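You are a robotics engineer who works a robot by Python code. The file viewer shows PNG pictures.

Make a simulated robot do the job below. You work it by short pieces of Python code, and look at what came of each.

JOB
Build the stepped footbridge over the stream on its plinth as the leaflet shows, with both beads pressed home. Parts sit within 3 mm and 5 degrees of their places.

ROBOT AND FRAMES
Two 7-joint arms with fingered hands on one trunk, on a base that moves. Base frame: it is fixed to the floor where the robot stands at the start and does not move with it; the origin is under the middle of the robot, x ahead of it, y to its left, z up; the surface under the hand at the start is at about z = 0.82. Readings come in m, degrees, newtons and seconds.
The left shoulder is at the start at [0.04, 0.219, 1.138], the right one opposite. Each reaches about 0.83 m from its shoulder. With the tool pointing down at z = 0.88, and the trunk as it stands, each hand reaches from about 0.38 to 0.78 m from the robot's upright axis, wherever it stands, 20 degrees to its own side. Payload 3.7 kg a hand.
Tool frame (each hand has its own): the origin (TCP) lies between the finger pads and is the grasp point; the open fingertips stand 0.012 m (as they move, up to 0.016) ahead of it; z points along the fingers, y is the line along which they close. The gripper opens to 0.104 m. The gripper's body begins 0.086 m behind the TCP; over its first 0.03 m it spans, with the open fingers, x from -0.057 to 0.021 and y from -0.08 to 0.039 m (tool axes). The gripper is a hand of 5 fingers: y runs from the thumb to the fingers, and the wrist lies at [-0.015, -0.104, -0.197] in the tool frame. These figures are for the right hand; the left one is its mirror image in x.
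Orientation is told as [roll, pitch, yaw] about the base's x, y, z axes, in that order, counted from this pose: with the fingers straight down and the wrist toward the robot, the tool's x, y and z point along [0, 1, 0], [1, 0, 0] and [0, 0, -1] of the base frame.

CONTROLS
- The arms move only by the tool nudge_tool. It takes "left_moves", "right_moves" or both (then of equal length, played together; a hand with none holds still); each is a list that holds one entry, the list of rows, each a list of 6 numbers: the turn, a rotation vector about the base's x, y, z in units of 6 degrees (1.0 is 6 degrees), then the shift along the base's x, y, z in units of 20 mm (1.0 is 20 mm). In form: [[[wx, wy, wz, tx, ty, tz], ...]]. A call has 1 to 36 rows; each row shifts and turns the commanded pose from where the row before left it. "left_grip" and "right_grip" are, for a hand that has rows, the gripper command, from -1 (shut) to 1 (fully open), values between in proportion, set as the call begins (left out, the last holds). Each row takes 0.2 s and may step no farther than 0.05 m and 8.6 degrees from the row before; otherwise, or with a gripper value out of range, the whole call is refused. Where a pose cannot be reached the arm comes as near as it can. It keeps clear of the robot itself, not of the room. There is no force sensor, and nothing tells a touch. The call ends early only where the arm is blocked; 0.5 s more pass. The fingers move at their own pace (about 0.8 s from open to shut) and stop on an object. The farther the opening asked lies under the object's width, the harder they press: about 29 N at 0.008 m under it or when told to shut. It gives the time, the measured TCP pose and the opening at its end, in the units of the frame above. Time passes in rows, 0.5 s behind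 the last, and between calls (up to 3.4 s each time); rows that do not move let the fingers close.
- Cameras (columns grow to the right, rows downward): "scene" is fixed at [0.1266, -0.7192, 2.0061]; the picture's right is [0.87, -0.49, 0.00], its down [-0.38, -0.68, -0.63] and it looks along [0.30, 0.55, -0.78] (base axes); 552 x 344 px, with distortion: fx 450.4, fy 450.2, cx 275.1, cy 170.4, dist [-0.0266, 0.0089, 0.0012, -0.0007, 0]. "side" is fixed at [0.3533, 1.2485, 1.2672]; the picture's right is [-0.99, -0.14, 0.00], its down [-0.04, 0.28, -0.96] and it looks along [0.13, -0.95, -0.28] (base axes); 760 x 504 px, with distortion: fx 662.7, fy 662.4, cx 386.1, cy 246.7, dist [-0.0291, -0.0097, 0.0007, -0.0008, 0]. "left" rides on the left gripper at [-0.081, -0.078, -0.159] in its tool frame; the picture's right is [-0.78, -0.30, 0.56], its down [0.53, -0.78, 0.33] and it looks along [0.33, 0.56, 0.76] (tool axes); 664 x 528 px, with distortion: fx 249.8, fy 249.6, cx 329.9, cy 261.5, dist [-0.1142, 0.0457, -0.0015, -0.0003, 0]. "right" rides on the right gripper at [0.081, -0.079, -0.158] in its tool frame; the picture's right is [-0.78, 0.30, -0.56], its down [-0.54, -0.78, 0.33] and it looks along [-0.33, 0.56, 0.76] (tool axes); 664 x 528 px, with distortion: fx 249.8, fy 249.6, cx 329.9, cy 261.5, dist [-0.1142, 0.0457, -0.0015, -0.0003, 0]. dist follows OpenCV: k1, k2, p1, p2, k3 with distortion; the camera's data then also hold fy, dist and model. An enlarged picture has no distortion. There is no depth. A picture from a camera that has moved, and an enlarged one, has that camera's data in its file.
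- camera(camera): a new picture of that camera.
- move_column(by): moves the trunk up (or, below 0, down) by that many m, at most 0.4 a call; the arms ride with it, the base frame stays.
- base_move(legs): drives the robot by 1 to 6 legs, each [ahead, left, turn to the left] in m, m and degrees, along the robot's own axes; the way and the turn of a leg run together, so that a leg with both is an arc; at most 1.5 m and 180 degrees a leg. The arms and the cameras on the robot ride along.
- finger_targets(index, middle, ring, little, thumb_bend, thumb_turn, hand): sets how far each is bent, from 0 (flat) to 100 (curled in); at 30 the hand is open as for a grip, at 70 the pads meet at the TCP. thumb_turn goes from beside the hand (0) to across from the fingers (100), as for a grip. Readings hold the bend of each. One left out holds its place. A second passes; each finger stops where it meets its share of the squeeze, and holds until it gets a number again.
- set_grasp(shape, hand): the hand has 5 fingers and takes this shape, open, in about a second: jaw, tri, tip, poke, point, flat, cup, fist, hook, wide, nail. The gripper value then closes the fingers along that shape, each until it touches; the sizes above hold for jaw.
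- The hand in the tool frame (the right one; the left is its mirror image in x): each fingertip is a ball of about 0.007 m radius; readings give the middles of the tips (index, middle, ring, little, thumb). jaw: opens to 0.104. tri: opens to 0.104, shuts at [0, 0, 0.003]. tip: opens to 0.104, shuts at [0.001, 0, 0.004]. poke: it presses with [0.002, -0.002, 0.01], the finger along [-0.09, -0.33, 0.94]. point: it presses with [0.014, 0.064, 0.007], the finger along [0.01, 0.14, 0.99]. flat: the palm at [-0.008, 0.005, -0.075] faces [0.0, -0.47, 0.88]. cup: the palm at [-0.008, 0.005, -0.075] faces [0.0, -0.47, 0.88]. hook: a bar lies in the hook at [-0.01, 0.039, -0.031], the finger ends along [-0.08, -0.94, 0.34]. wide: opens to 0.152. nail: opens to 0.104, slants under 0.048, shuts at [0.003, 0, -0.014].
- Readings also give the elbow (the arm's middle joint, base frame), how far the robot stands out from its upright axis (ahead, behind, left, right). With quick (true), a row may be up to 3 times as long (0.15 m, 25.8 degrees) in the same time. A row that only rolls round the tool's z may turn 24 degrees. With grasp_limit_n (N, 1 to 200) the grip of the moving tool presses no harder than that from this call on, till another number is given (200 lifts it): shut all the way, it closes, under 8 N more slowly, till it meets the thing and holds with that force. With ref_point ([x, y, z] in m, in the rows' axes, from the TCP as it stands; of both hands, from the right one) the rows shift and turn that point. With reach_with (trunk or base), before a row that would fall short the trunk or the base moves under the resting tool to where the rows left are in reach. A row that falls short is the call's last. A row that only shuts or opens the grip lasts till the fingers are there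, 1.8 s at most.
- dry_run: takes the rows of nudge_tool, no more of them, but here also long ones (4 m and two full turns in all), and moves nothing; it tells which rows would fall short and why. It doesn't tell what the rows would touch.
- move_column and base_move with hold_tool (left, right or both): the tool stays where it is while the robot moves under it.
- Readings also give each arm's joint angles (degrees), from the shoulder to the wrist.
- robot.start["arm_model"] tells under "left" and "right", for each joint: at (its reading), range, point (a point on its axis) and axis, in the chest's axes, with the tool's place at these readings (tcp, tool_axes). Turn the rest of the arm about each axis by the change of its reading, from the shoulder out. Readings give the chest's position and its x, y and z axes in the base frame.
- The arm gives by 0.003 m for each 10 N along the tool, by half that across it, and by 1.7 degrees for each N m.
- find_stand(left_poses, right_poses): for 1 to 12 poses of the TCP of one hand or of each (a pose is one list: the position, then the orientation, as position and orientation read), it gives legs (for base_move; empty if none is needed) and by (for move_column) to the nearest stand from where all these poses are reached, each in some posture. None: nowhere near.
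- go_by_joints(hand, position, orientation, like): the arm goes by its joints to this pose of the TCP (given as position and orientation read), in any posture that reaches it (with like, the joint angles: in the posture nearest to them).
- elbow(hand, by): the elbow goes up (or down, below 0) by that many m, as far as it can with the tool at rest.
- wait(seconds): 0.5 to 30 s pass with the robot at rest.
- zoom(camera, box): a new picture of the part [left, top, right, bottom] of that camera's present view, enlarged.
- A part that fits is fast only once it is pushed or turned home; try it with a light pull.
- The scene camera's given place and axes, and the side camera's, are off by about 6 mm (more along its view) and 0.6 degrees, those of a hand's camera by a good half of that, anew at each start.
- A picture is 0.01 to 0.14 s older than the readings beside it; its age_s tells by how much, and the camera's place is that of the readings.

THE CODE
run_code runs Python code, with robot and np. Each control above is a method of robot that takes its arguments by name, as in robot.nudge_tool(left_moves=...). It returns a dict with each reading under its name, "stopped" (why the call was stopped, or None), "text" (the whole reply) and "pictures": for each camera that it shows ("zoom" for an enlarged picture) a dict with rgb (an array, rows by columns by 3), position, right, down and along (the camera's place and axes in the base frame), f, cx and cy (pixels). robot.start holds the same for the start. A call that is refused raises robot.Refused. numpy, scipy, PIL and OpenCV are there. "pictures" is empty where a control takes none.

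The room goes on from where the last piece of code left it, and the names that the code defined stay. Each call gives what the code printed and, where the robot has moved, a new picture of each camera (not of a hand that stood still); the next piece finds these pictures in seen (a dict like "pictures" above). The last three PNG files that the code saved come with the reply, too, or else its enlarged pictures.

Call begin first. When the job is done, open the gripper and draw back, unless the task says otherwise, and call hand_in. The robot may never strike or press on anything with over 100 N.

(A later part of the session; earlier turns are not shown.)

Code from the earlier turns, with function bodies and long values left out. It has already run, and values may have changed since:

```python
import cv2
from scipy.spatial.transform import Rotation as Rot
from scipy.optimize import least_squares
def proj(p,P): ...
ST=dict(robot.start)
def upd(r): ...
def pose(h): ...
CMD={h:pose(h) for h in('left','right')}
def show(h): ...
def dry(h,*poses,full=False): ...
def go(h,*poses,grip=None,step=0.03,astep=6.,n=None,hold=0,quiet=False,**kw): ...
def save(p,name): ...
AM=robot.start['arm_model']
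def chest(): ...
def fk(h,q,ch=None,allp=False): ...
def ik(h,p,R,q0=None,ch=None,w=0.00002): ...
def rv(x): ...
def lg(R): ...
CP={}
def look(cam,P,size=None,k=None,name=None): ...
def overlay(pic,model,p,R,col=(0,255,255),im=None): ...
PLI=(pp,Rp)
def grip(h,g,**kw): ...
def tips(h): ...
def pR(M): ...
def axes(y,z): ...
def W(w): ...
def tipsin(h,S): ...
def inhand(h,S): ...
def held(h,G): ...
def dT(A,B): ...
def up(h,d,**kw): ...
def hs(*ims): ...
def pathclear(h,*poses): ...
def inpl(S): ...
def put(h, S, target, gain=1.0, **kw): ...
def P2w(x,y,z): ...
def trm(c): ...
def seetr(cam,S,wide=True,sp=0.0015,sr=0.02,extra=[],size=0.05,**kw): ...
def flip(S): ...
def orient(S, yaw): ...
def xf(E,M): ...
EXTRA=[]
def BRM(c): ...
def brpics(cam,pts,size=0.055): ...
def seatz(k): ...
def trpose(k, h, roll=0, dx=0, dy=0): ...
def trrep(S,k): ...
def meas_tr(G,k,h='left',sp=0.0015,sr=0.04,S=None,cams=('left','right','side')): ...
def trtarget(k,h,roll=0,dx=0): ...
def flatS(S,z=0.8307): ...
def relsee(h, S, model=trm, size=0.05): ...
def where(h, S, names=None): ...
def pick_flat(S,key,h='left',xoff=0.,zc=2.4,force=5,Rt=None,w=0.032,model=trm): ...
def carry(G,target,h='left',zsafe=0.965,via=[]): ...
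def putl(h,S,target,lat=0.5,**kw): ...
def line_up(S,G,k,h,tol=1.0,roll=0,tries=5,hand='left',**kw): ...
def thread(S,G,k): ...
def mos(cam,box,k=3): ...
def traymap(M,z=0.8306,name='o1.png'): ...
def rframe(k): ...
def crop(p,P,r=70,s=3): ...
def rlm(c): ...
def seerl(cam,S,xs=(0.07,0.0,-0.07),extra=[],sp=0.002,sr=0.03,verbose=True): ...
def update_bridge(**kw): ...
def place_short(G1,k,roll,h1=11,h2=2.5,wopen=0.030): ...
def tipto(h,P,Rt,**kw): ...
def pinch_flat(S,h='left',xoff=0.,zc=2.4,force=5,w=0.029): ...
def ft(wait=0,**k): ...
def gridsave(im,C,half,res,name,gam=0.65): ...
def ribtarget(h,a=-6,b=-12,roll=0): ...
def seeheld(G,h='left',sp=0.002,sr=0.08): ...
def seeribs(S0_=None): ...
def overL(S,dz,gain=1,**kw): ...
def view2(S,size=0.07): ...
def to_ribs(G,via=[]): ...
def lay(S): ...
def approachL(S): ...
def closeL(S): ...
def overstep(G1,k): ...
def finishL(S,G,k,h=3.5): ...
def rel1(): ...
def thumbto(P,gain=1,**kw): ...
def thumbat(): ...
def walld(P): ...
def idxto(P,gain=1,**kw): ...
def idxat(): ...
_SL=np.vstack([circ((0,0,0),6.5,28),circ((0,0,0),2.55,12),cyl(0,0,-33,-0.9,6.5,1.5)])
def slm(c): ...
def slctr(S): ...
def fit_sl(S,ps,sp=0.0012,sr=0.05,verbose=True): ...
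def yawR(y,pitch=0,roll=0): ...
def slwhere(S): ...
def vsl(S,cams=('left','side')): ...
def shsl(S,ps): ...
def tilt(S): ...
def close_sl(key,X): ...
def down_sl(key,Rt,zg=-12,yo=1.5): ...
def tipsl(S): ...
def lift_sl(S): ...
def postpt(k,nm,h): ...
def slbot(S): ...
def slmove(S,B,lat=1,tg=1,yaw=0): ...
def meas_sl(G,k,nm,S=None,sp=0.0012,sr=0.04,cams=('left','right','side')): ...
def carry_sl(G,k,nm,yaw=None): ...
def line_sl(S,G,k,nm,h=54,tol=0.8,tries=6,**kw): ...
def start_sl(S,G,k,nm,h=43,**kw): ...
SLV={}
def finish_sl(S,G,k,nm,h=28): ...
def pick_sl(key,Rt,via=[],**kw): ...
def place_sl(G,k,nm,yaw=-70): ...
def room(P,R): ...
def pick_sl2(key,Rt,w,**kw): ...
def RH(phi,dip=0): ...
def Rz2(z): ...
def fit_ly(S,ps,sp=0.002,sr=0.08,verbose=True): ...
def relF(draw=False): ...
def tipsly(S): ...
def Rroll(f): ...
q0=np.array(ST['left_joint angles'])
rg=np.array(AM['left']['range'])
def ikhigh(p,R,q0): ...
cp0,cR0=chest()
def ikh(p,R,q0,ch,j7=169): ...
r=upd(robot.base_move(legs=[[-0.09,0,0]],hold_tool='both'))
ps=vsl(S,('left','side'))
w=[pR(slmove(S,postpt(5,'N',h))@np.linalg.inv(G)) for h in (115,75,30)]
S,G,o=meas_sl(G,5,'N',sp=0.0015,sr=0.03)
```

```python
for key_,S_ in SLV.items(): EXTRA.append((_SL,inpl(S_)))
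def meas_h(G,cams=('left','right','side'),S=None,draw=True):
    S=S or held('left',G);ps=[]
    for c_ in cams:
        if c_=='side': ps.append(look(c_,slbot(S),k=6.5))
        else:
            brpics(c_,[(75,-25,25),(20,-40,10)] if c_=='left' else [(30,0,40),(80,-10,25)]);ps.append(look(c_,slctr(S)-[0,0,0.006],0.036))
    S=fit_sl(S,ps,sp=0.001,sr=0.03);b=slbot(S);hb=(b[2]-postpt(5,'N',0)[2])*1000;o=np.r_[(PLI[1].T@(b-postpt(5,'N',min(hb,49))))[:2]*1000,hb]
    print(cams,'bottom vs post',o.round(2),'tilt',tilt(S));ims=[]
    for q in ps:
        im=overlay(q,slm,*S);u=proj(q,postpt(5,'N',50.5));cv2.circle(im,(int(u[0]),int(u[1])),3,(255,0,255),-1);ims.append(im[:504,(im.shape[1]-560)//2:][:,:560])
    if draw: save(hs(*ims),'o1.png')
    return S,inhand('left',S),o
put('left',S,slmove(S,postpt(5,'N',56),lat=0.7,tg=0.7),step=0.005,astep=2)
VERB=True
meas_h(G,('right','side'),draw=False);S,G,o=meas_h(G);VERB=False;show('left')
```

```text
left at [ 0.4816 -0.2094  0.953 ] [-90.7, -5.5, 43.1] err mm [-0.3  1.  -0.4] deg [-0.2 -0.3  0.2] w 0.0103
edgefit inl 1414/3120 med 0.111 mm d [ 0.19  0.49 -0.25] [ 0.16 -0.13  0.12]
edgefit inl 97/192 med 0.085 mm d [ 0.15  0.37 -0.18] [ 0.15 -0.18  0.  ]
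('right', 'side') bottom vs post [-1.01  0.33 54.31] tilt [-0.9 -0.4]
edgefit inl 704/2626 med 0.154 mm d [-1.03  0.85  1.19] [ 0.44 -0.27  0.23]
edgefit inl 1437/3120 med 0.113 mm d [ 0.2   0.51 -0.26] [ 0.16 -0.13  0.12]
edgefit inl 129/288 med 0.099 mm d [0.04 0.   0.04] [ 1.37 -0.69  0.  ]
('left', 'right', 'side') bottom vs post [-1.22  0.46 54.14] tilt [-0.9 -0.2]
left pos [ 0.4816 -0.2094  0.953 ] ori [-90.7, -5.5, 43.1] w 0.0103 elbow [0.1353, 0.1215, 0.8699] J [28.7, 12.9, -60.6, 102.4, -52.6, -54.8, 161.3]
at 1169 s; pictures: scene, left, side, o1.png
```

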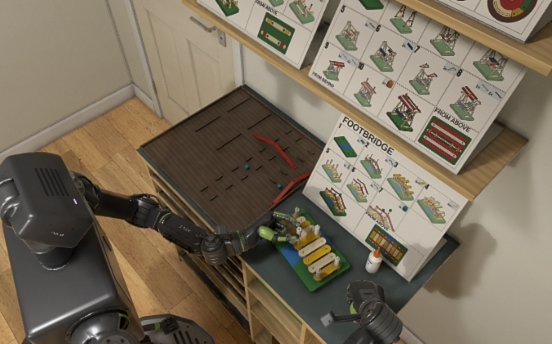

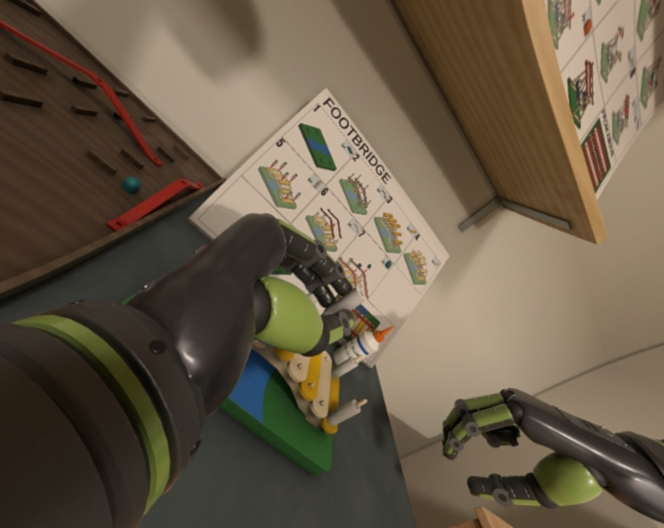

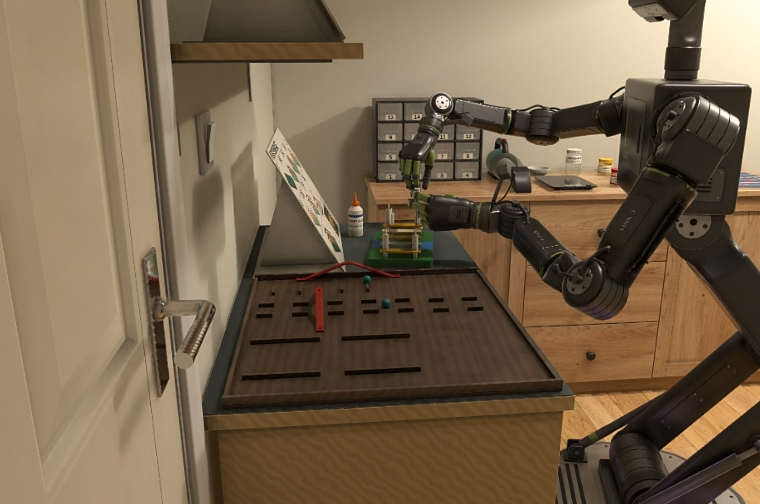

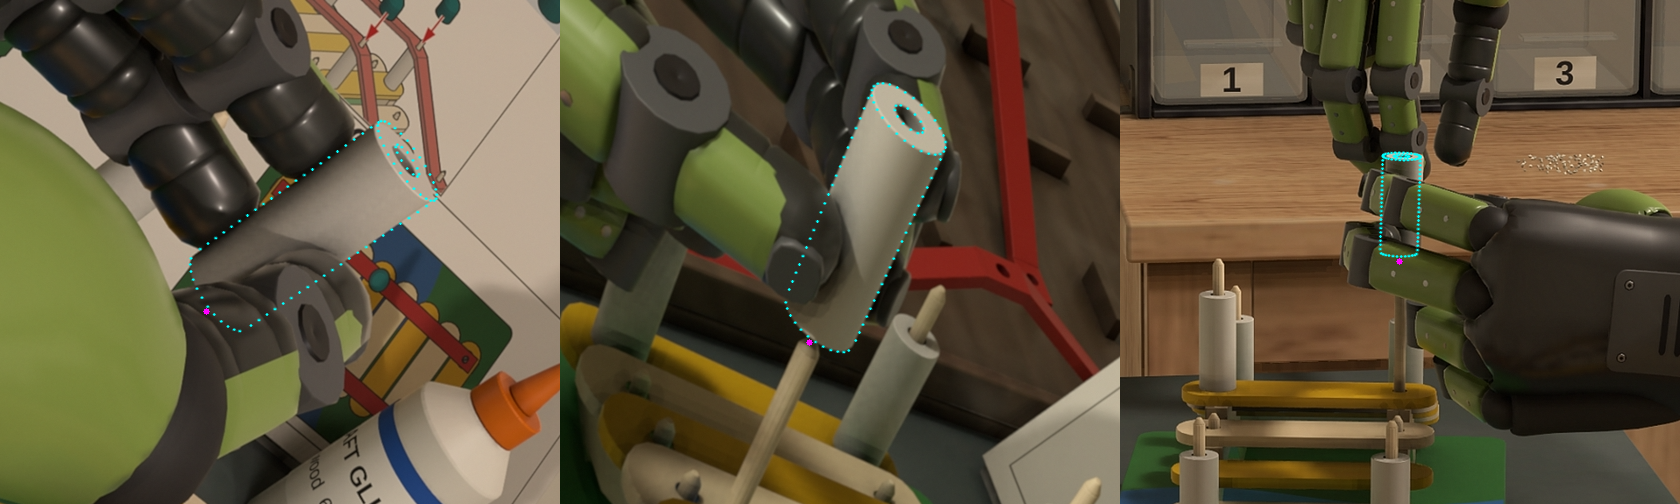

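```python
ok=False
for i in range(5):
    put('left',S,slmove(S,postpt(5,'N',53.5),lat=0.6,tg=0.3),step=0.003,astep=2,quiet=True)
    S,G,o=meas_h(G)
    if np.hypot(*o[:2])<0.7: ok=True;break
if ok:
    put('left',S,slmove(S,postpt(5,'N',44),lat=0.5,tg=0),step=0.0025,astep=2,quiet=True)
    S,G2,o=meas_h(G);print(dT(G,G2),ST['left_gripper_width']);G=G2;show('left')
```

```text
edgefit inl 121/288 med 0.100 mm d [ 0.06 -0.04  0.07] [ 1.6  -0.57  0.  ]
('left', 'right', 'side') bottom vs post [-0.94 -0.08 53.59] tilt [-0.4 -0.2]
edgefit inl 122/288 med 0.109 mm d [ 0.14  0.27 -0.08] [ 1.05 -0.59  0.  ]
('left', 'right', 'side') bottom vs post [-0.09  0.23 53.04] tilt [-0.3  0.2]
edgefit inl 60/288 med 0.155 mm d [0.04 0.24 0.22] [-0.62  0.59  0.  ]
('left', 'right', 'side') bottom vs post [ 0.91 -6.85 45.75] tilt [2.4 3.3]
(array([-5.7, -0.6,  1.9]), array([-3. ,  2.7,  0. ])) 0.0097
left pos [ 0.4805 -0.2088  0.9432] ori [-90.4, -4.9, 43.0] w 0.0097 elbow [0.135, 0.1179, 0.8719] J [27.9, 12.6, -60.4, 101.3, -53.5, -54.1, 162.4]
at 1171 s; pictures: scene, left, side, o1.png
```

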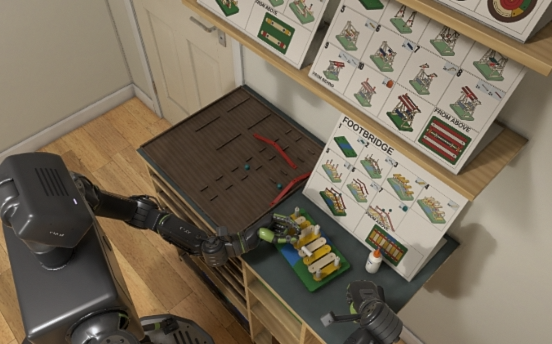

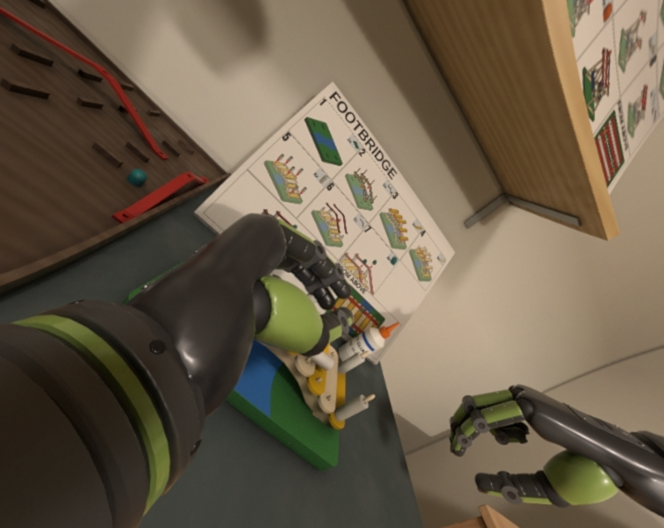

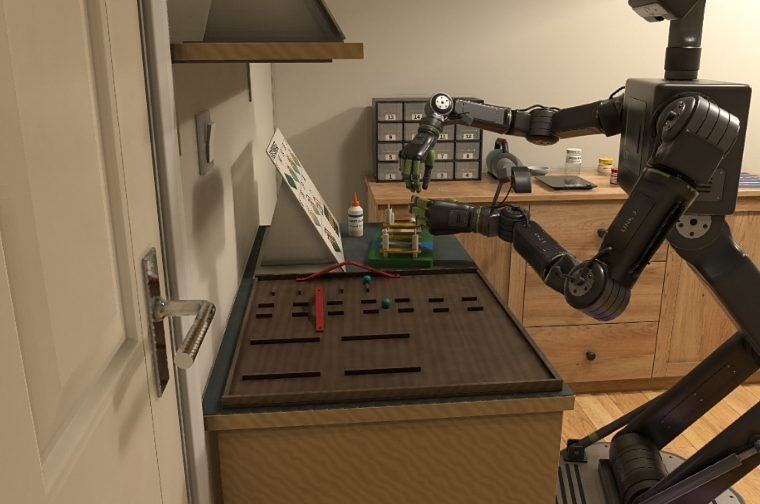

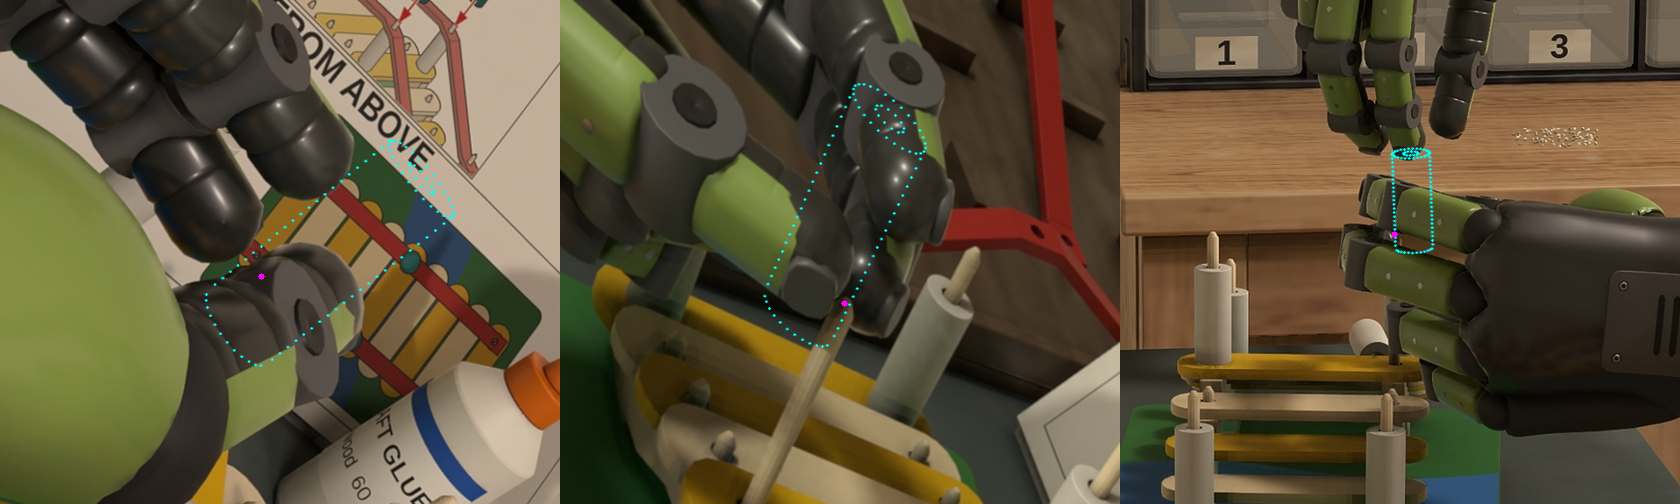

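```python
upd(robot.wait(seconds=1))
CP.clear()
a=look('right',P2w(60,0,30),0.10);b=look('side',P2w(40,0,40),k=5);c=look('left',P2w(60,-20,30),0.10)
save(hs(a['rgb'][:504],b['rgb'],c['rgb'][:504]),'o1.png')
r=robot.camera(camera='right')
```

```text
at 1172 s; pictures: scene, side
```

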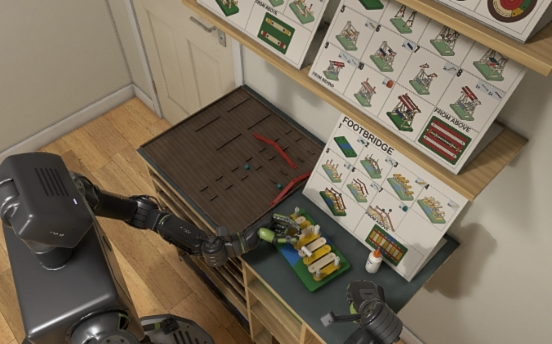

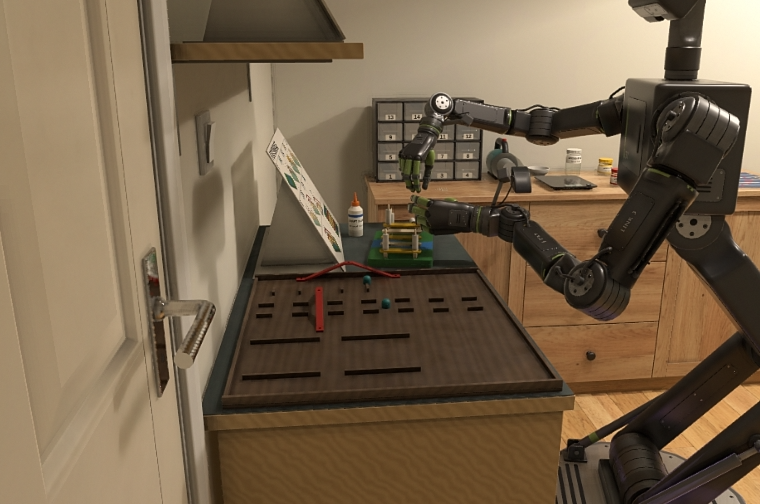

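```python
a=look('right',P2w(50,-10,35),0.07);b=look('side',P2w(40,0,40),k=6.5);c=look('left',P2w(50,-20,30),0.07)
save(hs(a['rgb'][:504],b['rgb'],c['rgb'][:504]),'o3.png')
```

```text
at 1172 s; pictures: none, as the robot has not moved
```

```python
save(hs(a['rgb'][:504],c['rgb'][:504]),'o1.png');save(b['rgb'],'o2.png')
```

```text
at 1172 s; pictures: o1.png, o2.png
```

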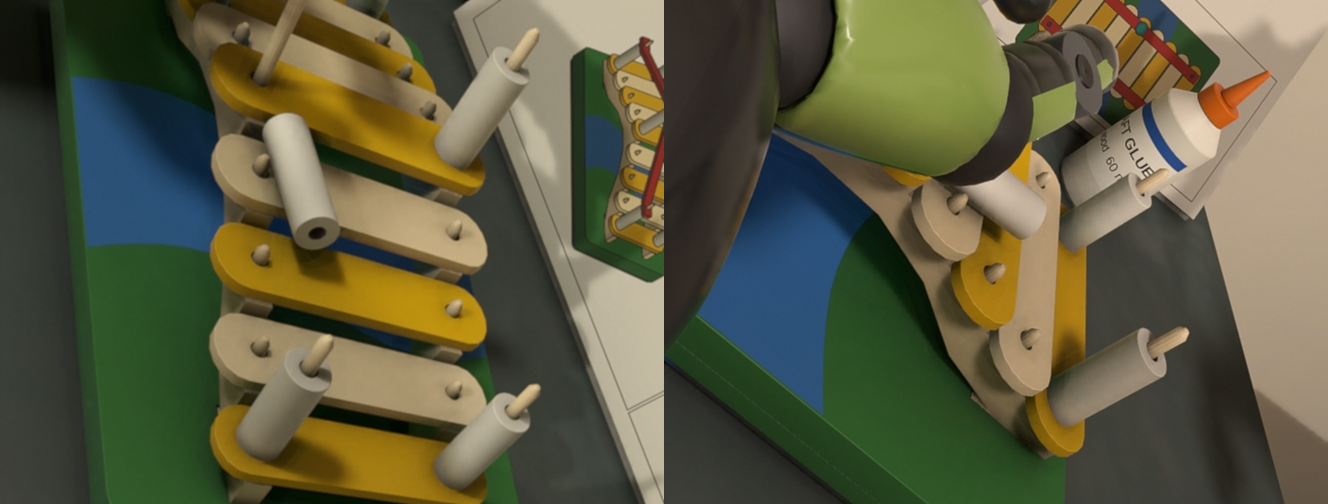

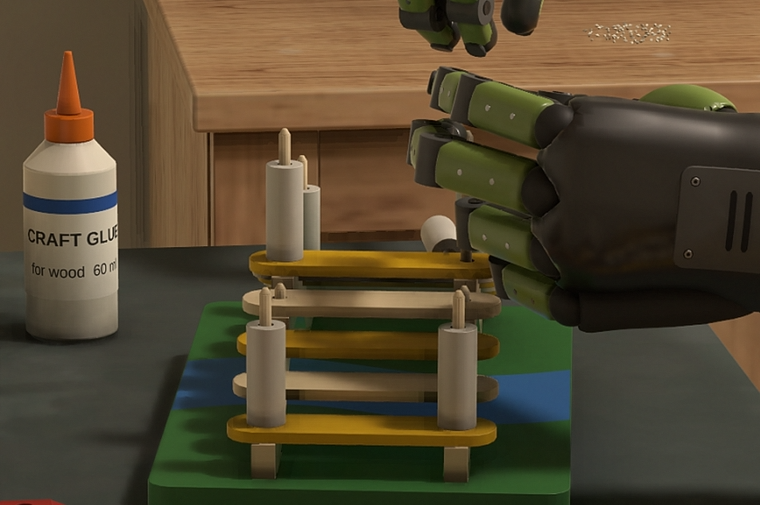

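```python
grip('left',W(0.020));up('left',0.07,step=0.008)
CMD['left']=pose('left')
w=[((0.50,-0.12,1.03),Rroll(0.75)),((0.52,-0.05,1.02),Rroll(0.35)),((0.52,-0.08,0.99),yawR(0)),((0.50,-0.16,0.985),yawR(-60))]
pathclear('left',*w);r=dry('left',*w)
if 'every row' in r['text']: go('left',*w,step=0.02,astep=4);show('left')
ax=PLI[1]@np.array([-0.93,-0.2,0.31]);ax/=np.linalg.norm(ax)
SB=(P2w(26,-22,50)-0.017*ax,Rz2(-ax))
def see_b(S,sp=0.003,sr=0.12,cams=('left','right','side')):
    ps=[]
    for c_ in cams:
        if c_=='side': ps.append(look(c_,slctr(S),k=6.5))
        else: brpics(c_,[(30,0,40),(80,-10,25),(-60,-10,25)]);ps.append(look(c_,slctr(S),0.036))
    S=fit_ly(S,ps,sp=sp,sr=sr);shsl(S,ps);print('centre',(PLI[1].T@(slctr(S)-PLI[0])*1000).round(1),'axis',(PLI[1].T@S[1][:,2]).round(3));return S
SB=see_b(SB)
```

```text
left at [ 0.48   -0.2135  1.0134] [-90.3, -4.9, 42.9] err mm [-1.7 -1.7 -0.2] deg [-0.2 -0.  -0. ] w 0.02
left clear shelf 0.126 leaflet 0.143 lowest z 0.939
every row is in reach
left fingertips at the last pose, as now bent (base frame): [[0.501, -0.177, 0.981], [0.517, -0.168, 0.981], [0.519, -0.14, 1.04], [0.528, -0.133, 1.047], [0.492, -0.143, 0.982]]
left at [ 0.5007 -0.1568  0.9874] [0.2, 0.0, -60.0] err mm [0.7 3.2 2.4] deg [ 0.1 -0.2 -0. ] w 0.02
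left pos [ 0.5007 -0.1568  0.9874] ori [0.2, 0.0, -60.0] w 0.02 elbow [0.2795, 0.1485, 1.0738] J [74.8, 17.1, -56.5, 78.9, 72.6, -77.3, -6.8]
edgefit inl 131/290 med 0.124 mm d [-0.16 -0.2   0.35] [-0.17 -1.19  0.07]
centre [ 30.2 -22.8  46.4] axis [ 0.99   0.141 -0.   ]
at 1185 s; pictures: scene, left, side, o1.png
```

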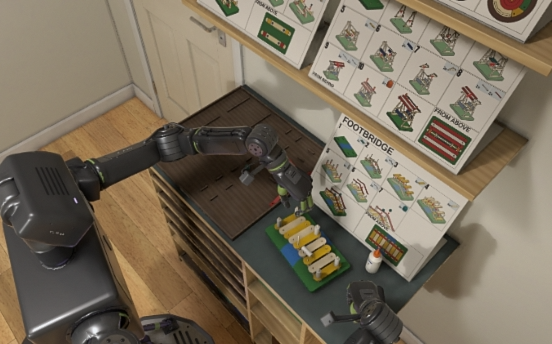

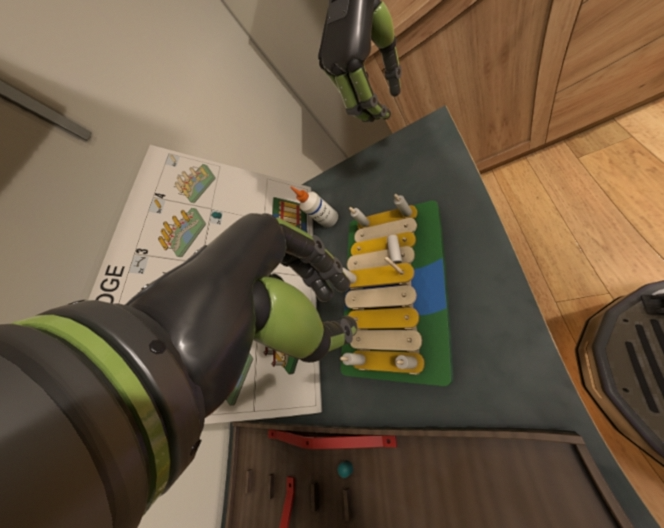

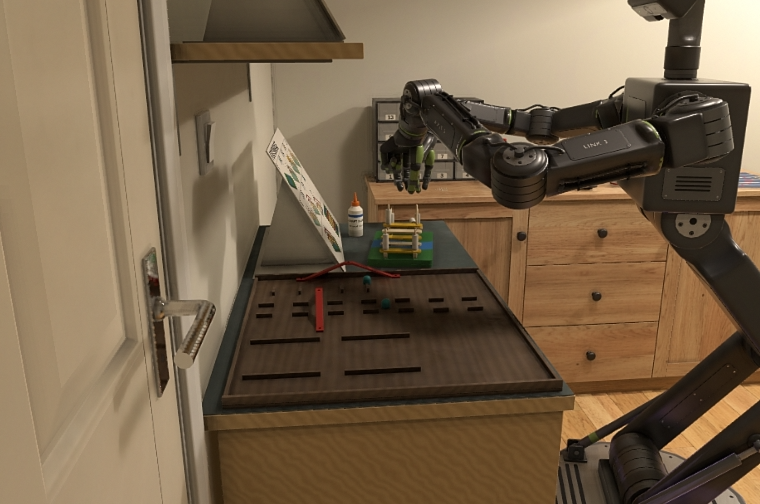

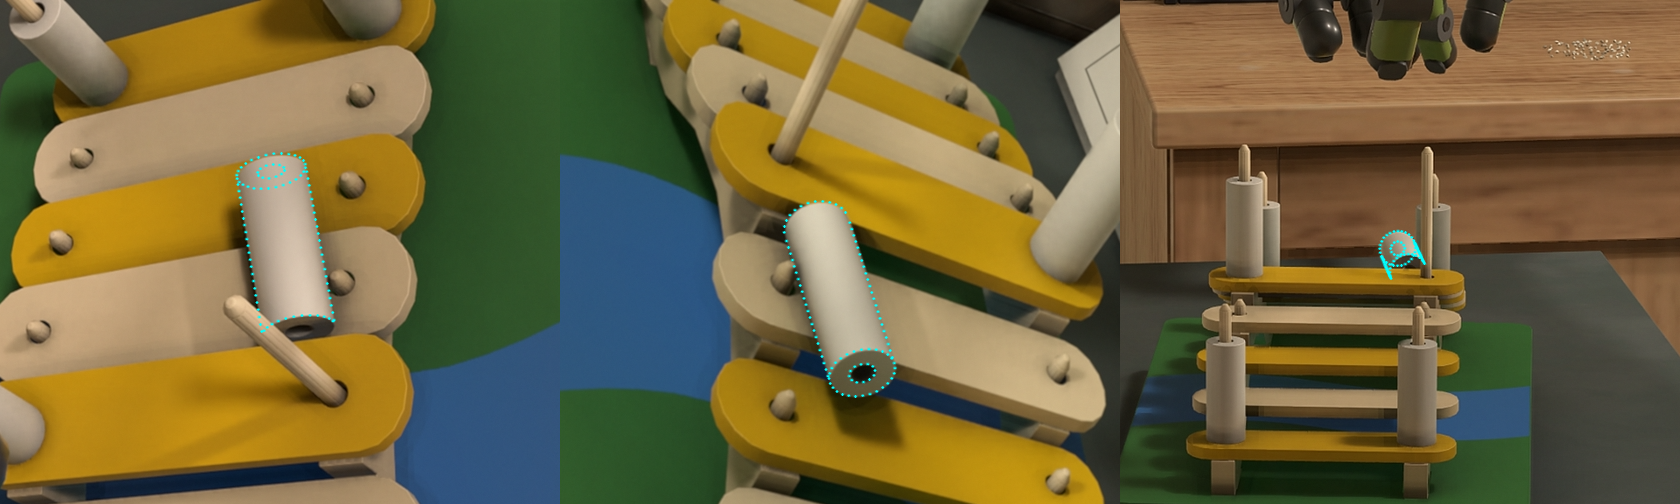

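```python
def RHr(phi):
    z=np.array([np.cos(np.radians(phi)),np.sin(np.radians(phi)),0]);return axes([z[1],-z[0],0],z)
CMD['right']=pose('right')
Pk=P2w(34.5,-22,47);Rk=yawR(9,-8)
def RrollR(f,phi=47):
    A=yawR(phi-90);return rv(f*lg(RHr(phi)@A.T))@A
w=[((0.50,-0.36,0.98),yawR(30)),(Pk+[0,0,0.08],Rk),(Pk,Rk),(Pk+[0,0,0.09],Rk),((0.50,-0.30,1.0),RrollR(0.15)),((0.51,-0.30,1.01),RrollR(0.5)),((0.50,-0.28,1.015),RrollR(1)),(postpt(5,'N',130),RHr(47)),(postpt(5,'N',45),RHr(47))]
dry('right',*w)
q=np.array(ST['right_joint angles'])
for p_,R_ in w:
    q,e=ik('right',np.array(p_),R_,q);print(q,e,fk('right',q,allp=True)[-1][3].round(3))
print(AM['right']['range'])
```

```text
every row is in reach
right fingertips at the last pose, as now bent (base frame): [[0.502, -0.224, 0.941], [0.503, -0.225, 0.924], [0.443, -0.25, 0.908], [0.437, -0.254, 0.896], [0.473, -0.198, 0.933]]
[ 70.8  47.2 -55.6  95.   70.7 -74.4  11.3] 0.0 [ 0.198 -0.593  1.077]
[ 67.6  32.  -59.4 105.6  39.1 -84.5  51.1] 0.0 [ 0.241 -0.525  1.045]
[ 59.3  32.9 -63.5 104.   30.9 -75.9  53.4] 0.0 [ 0.222 -0.529  1.008]
[ 68.7  31.8 -58.9 105.5  40.1 -85.5  50.8] 0.0 [ 0.243 -0.524  1.05 ]
[  70.5   27.3  -55.1  101.6   33.5 -112.    94.3] 0.0 [ 0.256 -0.503  1.056]
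[ 53.2  38.3 -44.1 117.1  24.6 -86.8 109.1] 0.0 [ 0.195 -0.557  0.999]
[ 15.   25.1 -22.5 119.9 -10.9 -39.5 127. ] 0.0 [ 0.073 -0.499  0.866]
[ 15.3  14.7 -28.5 120.6 -20.6 -44.8 125.4] 0.0 [ 0.078 -0.443  0.848]
[  5.3  10.2 -24.8 110.5 -31.4 -27.5 130.1] 0.0 [ 0.027 -0.419  0.831]
[[-66.0, 170.0], [-23.0, 147.0], [-147.0, 147.0], [2.0, 144.0], [-164.0, 164.0], [-115.0, 115.0], [-172.0, 172.0]]
at 1185 s; pictures: scene, side
```

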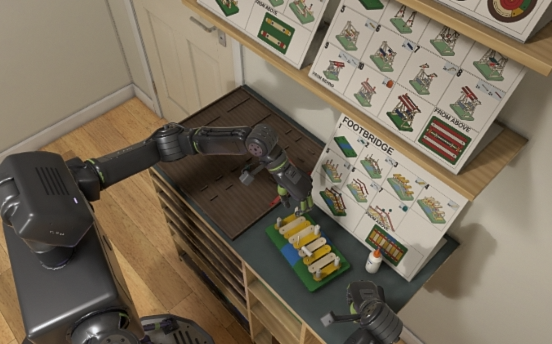

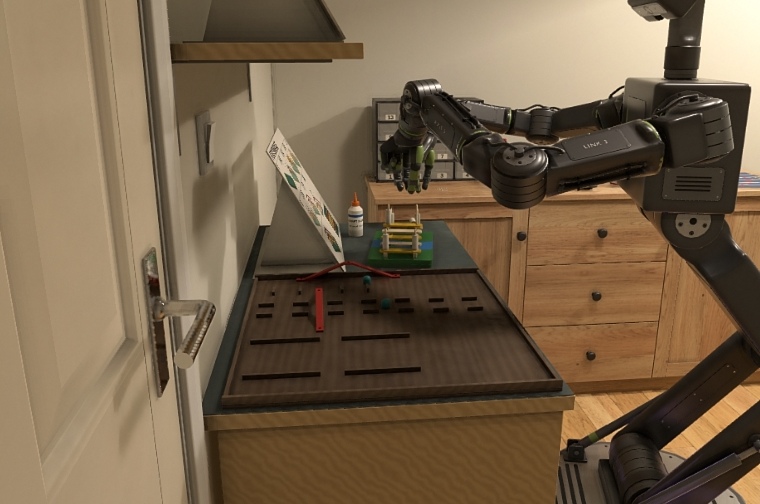

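```python
CMD['left']=pose('left');go('left',((0.50,-0.06,0.98),yawR(-60)),((0.50,0.03,0.935),yawR(-60)),step=0.02)
grip('right',W(0.022),grasp_limit_n=5)
Rk=yawR(11,-8);Pk=slctr(SB)+0.0043*SB[1][:,2]
w=[((0.50,-0.36,0.985),yawR(30)),(Pk+[0,0,0.075],Rk)];pathclear('right',*w);go('right',*w,step=0.02)
SBF=(slctr(SB),np.c_[SB[1][:,2],np.cross([0,0,1],SB[1][:,2]),[0,0,1]])   # x along the sleeve (to the right), y away
def loc_r(): brpics('right',[(30,0,40),(-60,-10,25),(-10,-30,20)])
VERB=True;loc_r();VERB=False
tipto('right',Pk+[0,0,0.022],Rk,step=0.008)
loc_r();print(tipsin('right',SBF)[[0,1,4]].tolist())
def view3(S,h='right'):
    ims=[]
    for c_ in('left','right','side'):
        q=look(c_,slctr(S),k=6.5) if c_=='side' else look(c_,slctr(S)+[0,0,0.012],0.055)
        im=overlay(q,slm,*S);ims.append(im[:504,(im.shape[1]-620)//2:][:,:620])
    save(hs(*ims),'o1.png')
brpics('left',[(-60,-10,25),(10,-30,20)]);view3(SB)
```

```text
left at [0.4986 0.0299 0.935 ] [0.1, 0.0, -59.7] err mm [-1.4 -0.1  0. ] deg [ 0.1 -0.1  0.3] w 0.02
right clear shelf 0.229 leaflet 0.195 lowest z 0.913
right at [ 0.4977 -0.2479  0.967 ] [-0.3, -8.1, 11.3] err mm [-0.1  0.8  3.1] deg [-0.3 -0.2  0.3] w 0.0217
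edgefit inl 1431/4348 med 0.166 mm d [ 0.32  0.13 -0.62] [-0.   -0.14  0.01]
right at [ 0.4973 -0.2483  0.9131] [0.1, -8.3, 10.7] err mm [ 1.2 -0.1  0.9] deg [-0.  -0.2 -0.1] w 0.0217
[[-3.7, 19.1, 22.8], [13.2, 18.1, 21.9], [3.3, -18.1, 18.3]]
at 1194 s; pictures: scene, right, left, side, o1.png
```

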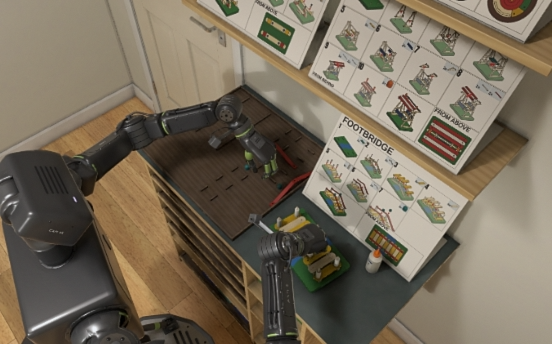

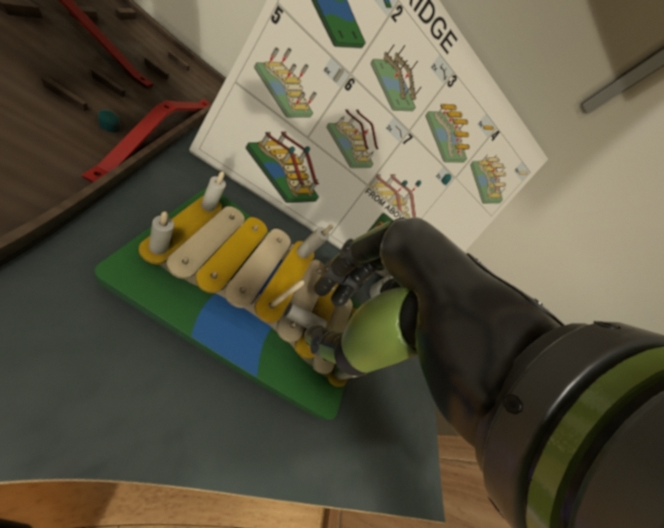

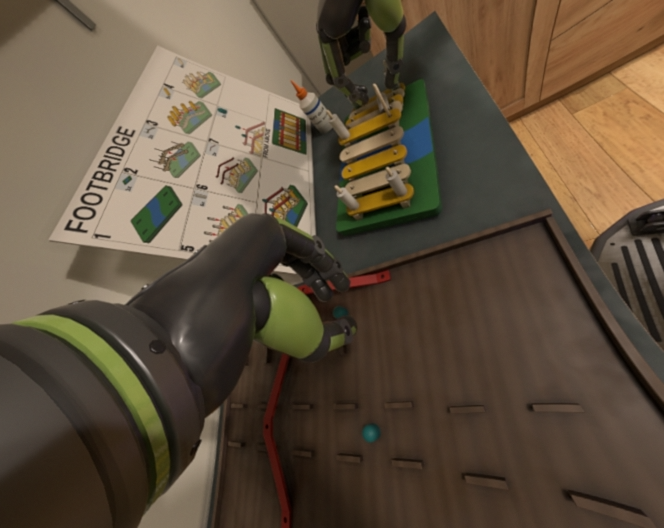

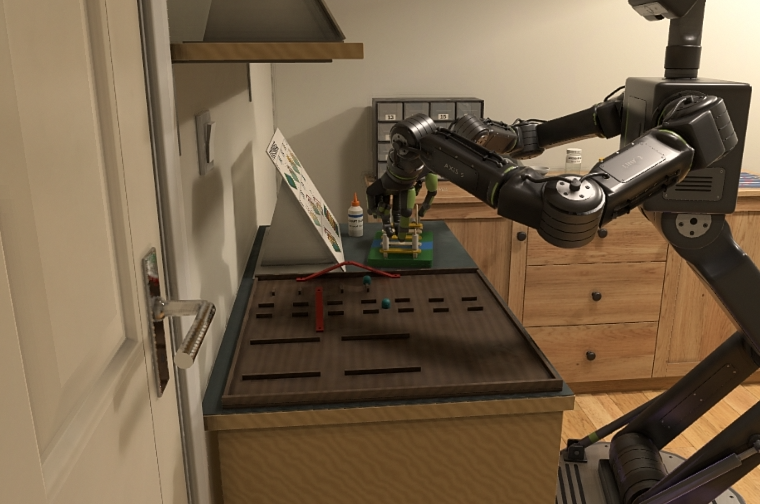

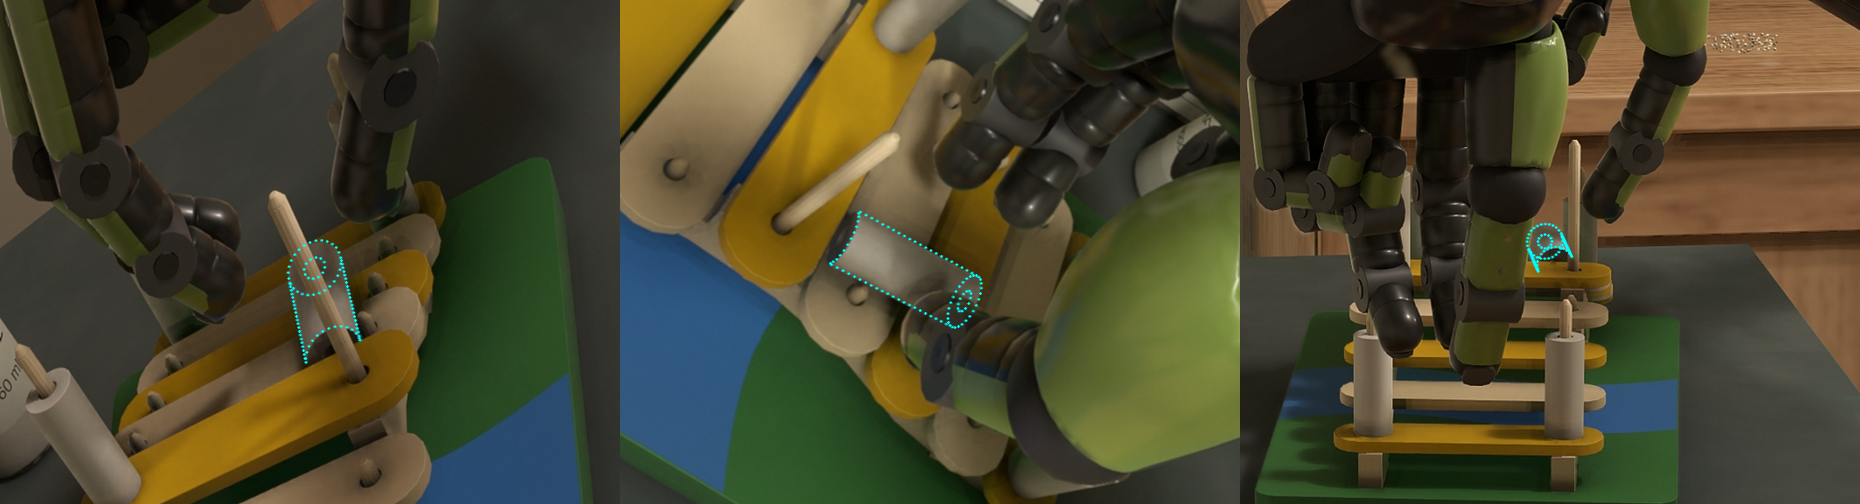

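```python
w=[((0.375,-0.03,0.945),yawR(-50))];r=dry('left',*w)
if 'every row' in r['text']: go('left',*w,step=0.02)
SB=(slctr(SB)-0.017*SB[1][:,2],Rz2(-SB[1][:,2]))
loc_r();tipto('right',Pk+[0,0,0.007],Rk,step=0.004,quiet=True)
loc_r();print(tipsin('right',SBF)[[0,1,4]].tolist());tipto('right',Pk+[0,0,0.0012],Rk,step=0.003,gain=0.85,quiet=True)
loc_r();print(tipsin('right',SBF)[[0,1,4]].tolist())
brpics('left',[(-60,-10,25),(10,-30,20)]);view3(SB)
```

```text
every row is in reach
left fingertips at the last pose, as now bent (base frame): [[0.379, -0.049, 0.94], [0.393, -0.037, 0.94], [0.39, -0.008, 0.999], [0.398, 0.0, 1.006], [0.364, -0.016, 0.941]]
left at [ 0.375  -0.0299  0.944 ] [0.0, 0.1, -50.1] err mm [ 0.   0.1 -1. ] deg [ 0.1  0.1 -0.1] w 0.02
[[-3.3, 19.0, 10.3], [13.6, 17.9, 9.6], [3.8, -18.3, 6.2]]
[[-3.9, 18.1, 5.1], [13.0, 17.3, 4.2], [3.5, -19.1, 1.0]]
at 1198 s; pictures: scene, right, left, side, o1.png
```

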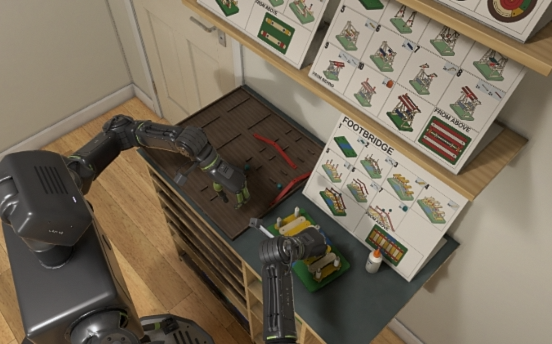

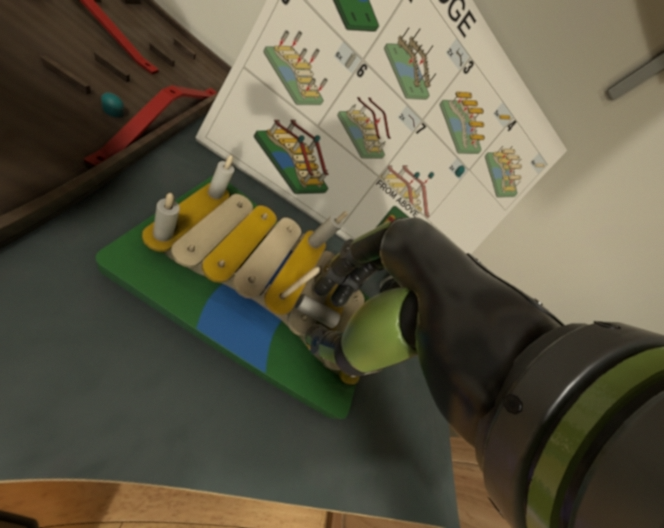

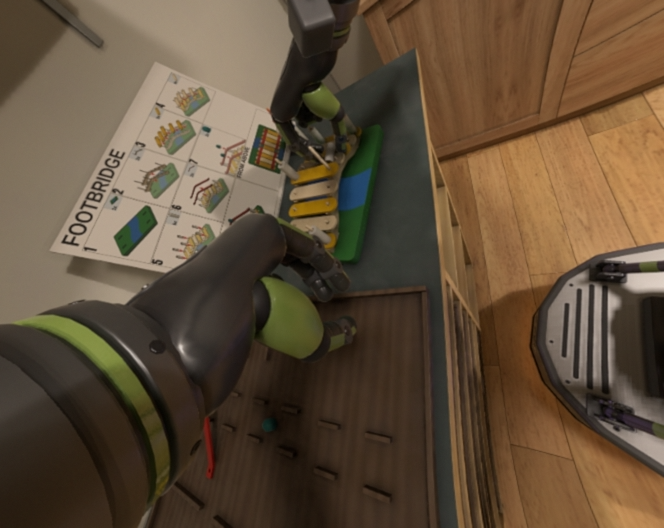

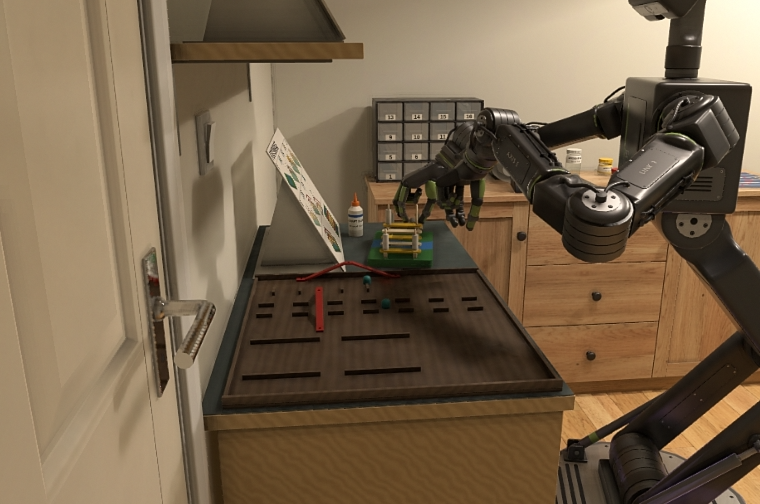

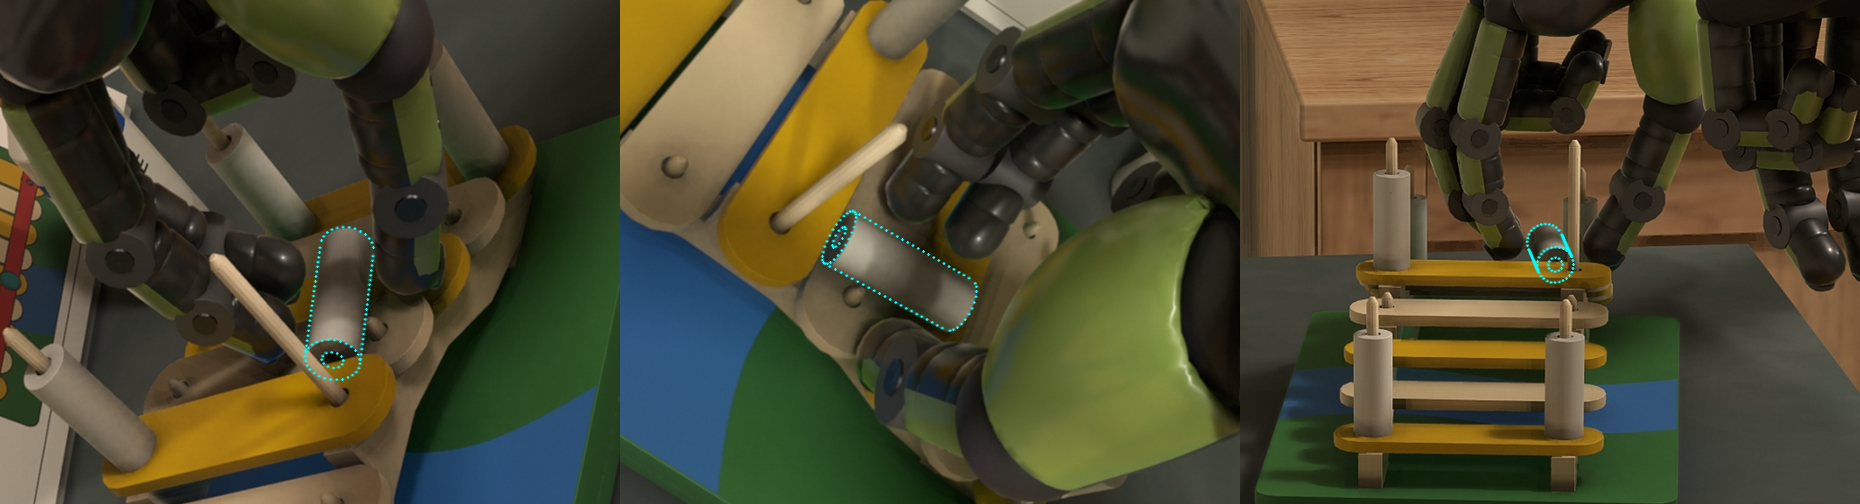

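```python
Pk2=slctr(SB)+0.0050*SBF[1][:,0]
for i in range(3):
    tipto('right',Pk2+[0,0,-0.0002],Rk,step=0.002,gain=0.9,quiet=True)
    loc_r();tp=tipsin('right',SBF)[[0,1,4]];print(tp.tolist(),ST['right_position'],(tips('right')[[0,1,4]]*1000).round(1).tolist())
    if (tp[:2,2].mean()+tp[2,2])/2<0.6: break
brpics('left',[(-60,-10,25),(10,-30,20)]);view3(SB)
```

```text
[[-3.1, 19.1, 1.8], [13.8, 18.2, 1.0], [4.3, -18.1, -2.5]] [0.4972, -0.2489, 0.892] [[7.9, 18.6, 3.9], [-9.0, 17.9, 4.6], [-0.1, -18.7, 2.9]]
at 1198 s; pictures: scene, side, o1.png
```

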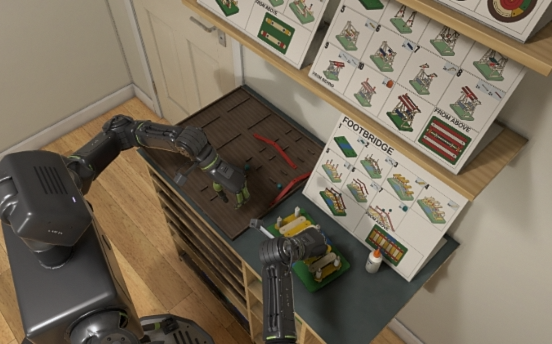

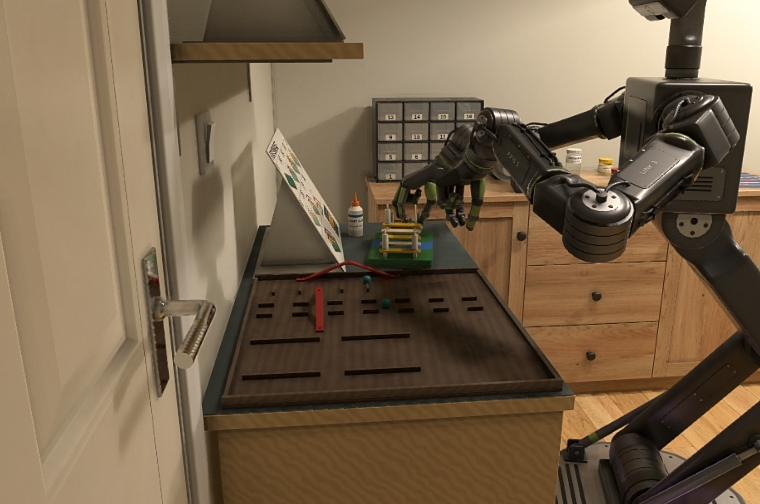

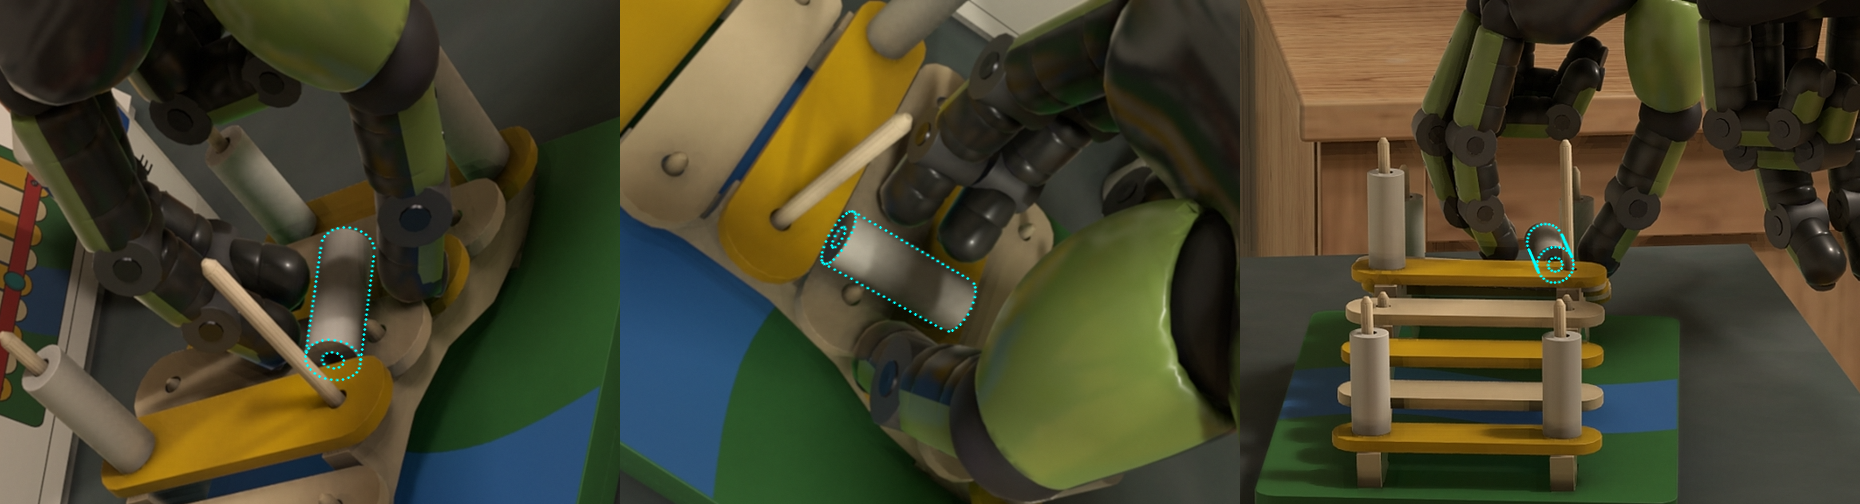

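```python
Rk=yawR(11,-5);p_,R_=CMD['right'];Pf=p_+R_@tips('right')[:2].mean(0);dR=rv(np.radians(3)*(rv([0,0,np.radians(11)])@np.array([0,1.,0])))
go('right',(Pf+dR@(p_-Pf)+[0,0,0.0003],dR@R_),step=0.002,astep=1.5)
loc_r();print(tipsin('right',SBF)[[0,1,4]].tolist())
SB=see_b(SB,sp=0.001,sr=0.03);view3(SB)
```

```text
right at [ 0.4969 -0.2484  0.8935] [-0.3, -5.0, 11.2] err mm [-0.2  0.3  1.7] deg [-0.3 -0.1 -0. ] w 0.0231
[[-2.8, 19.3, 0.9], [14.1, 18.4, 0.2], [4.6, -18.1, -1.4]]
edgefit inl 182/290 med 0.067 mm d [-0.02 -0.16  0.02] [  3.37 -14.77   0.24]
centre [ 30.3 -22.5  46.2] axis [-0.99  -0.142 -0.003]
at 1199 s; pictures: scene, right, side, o1.png
```

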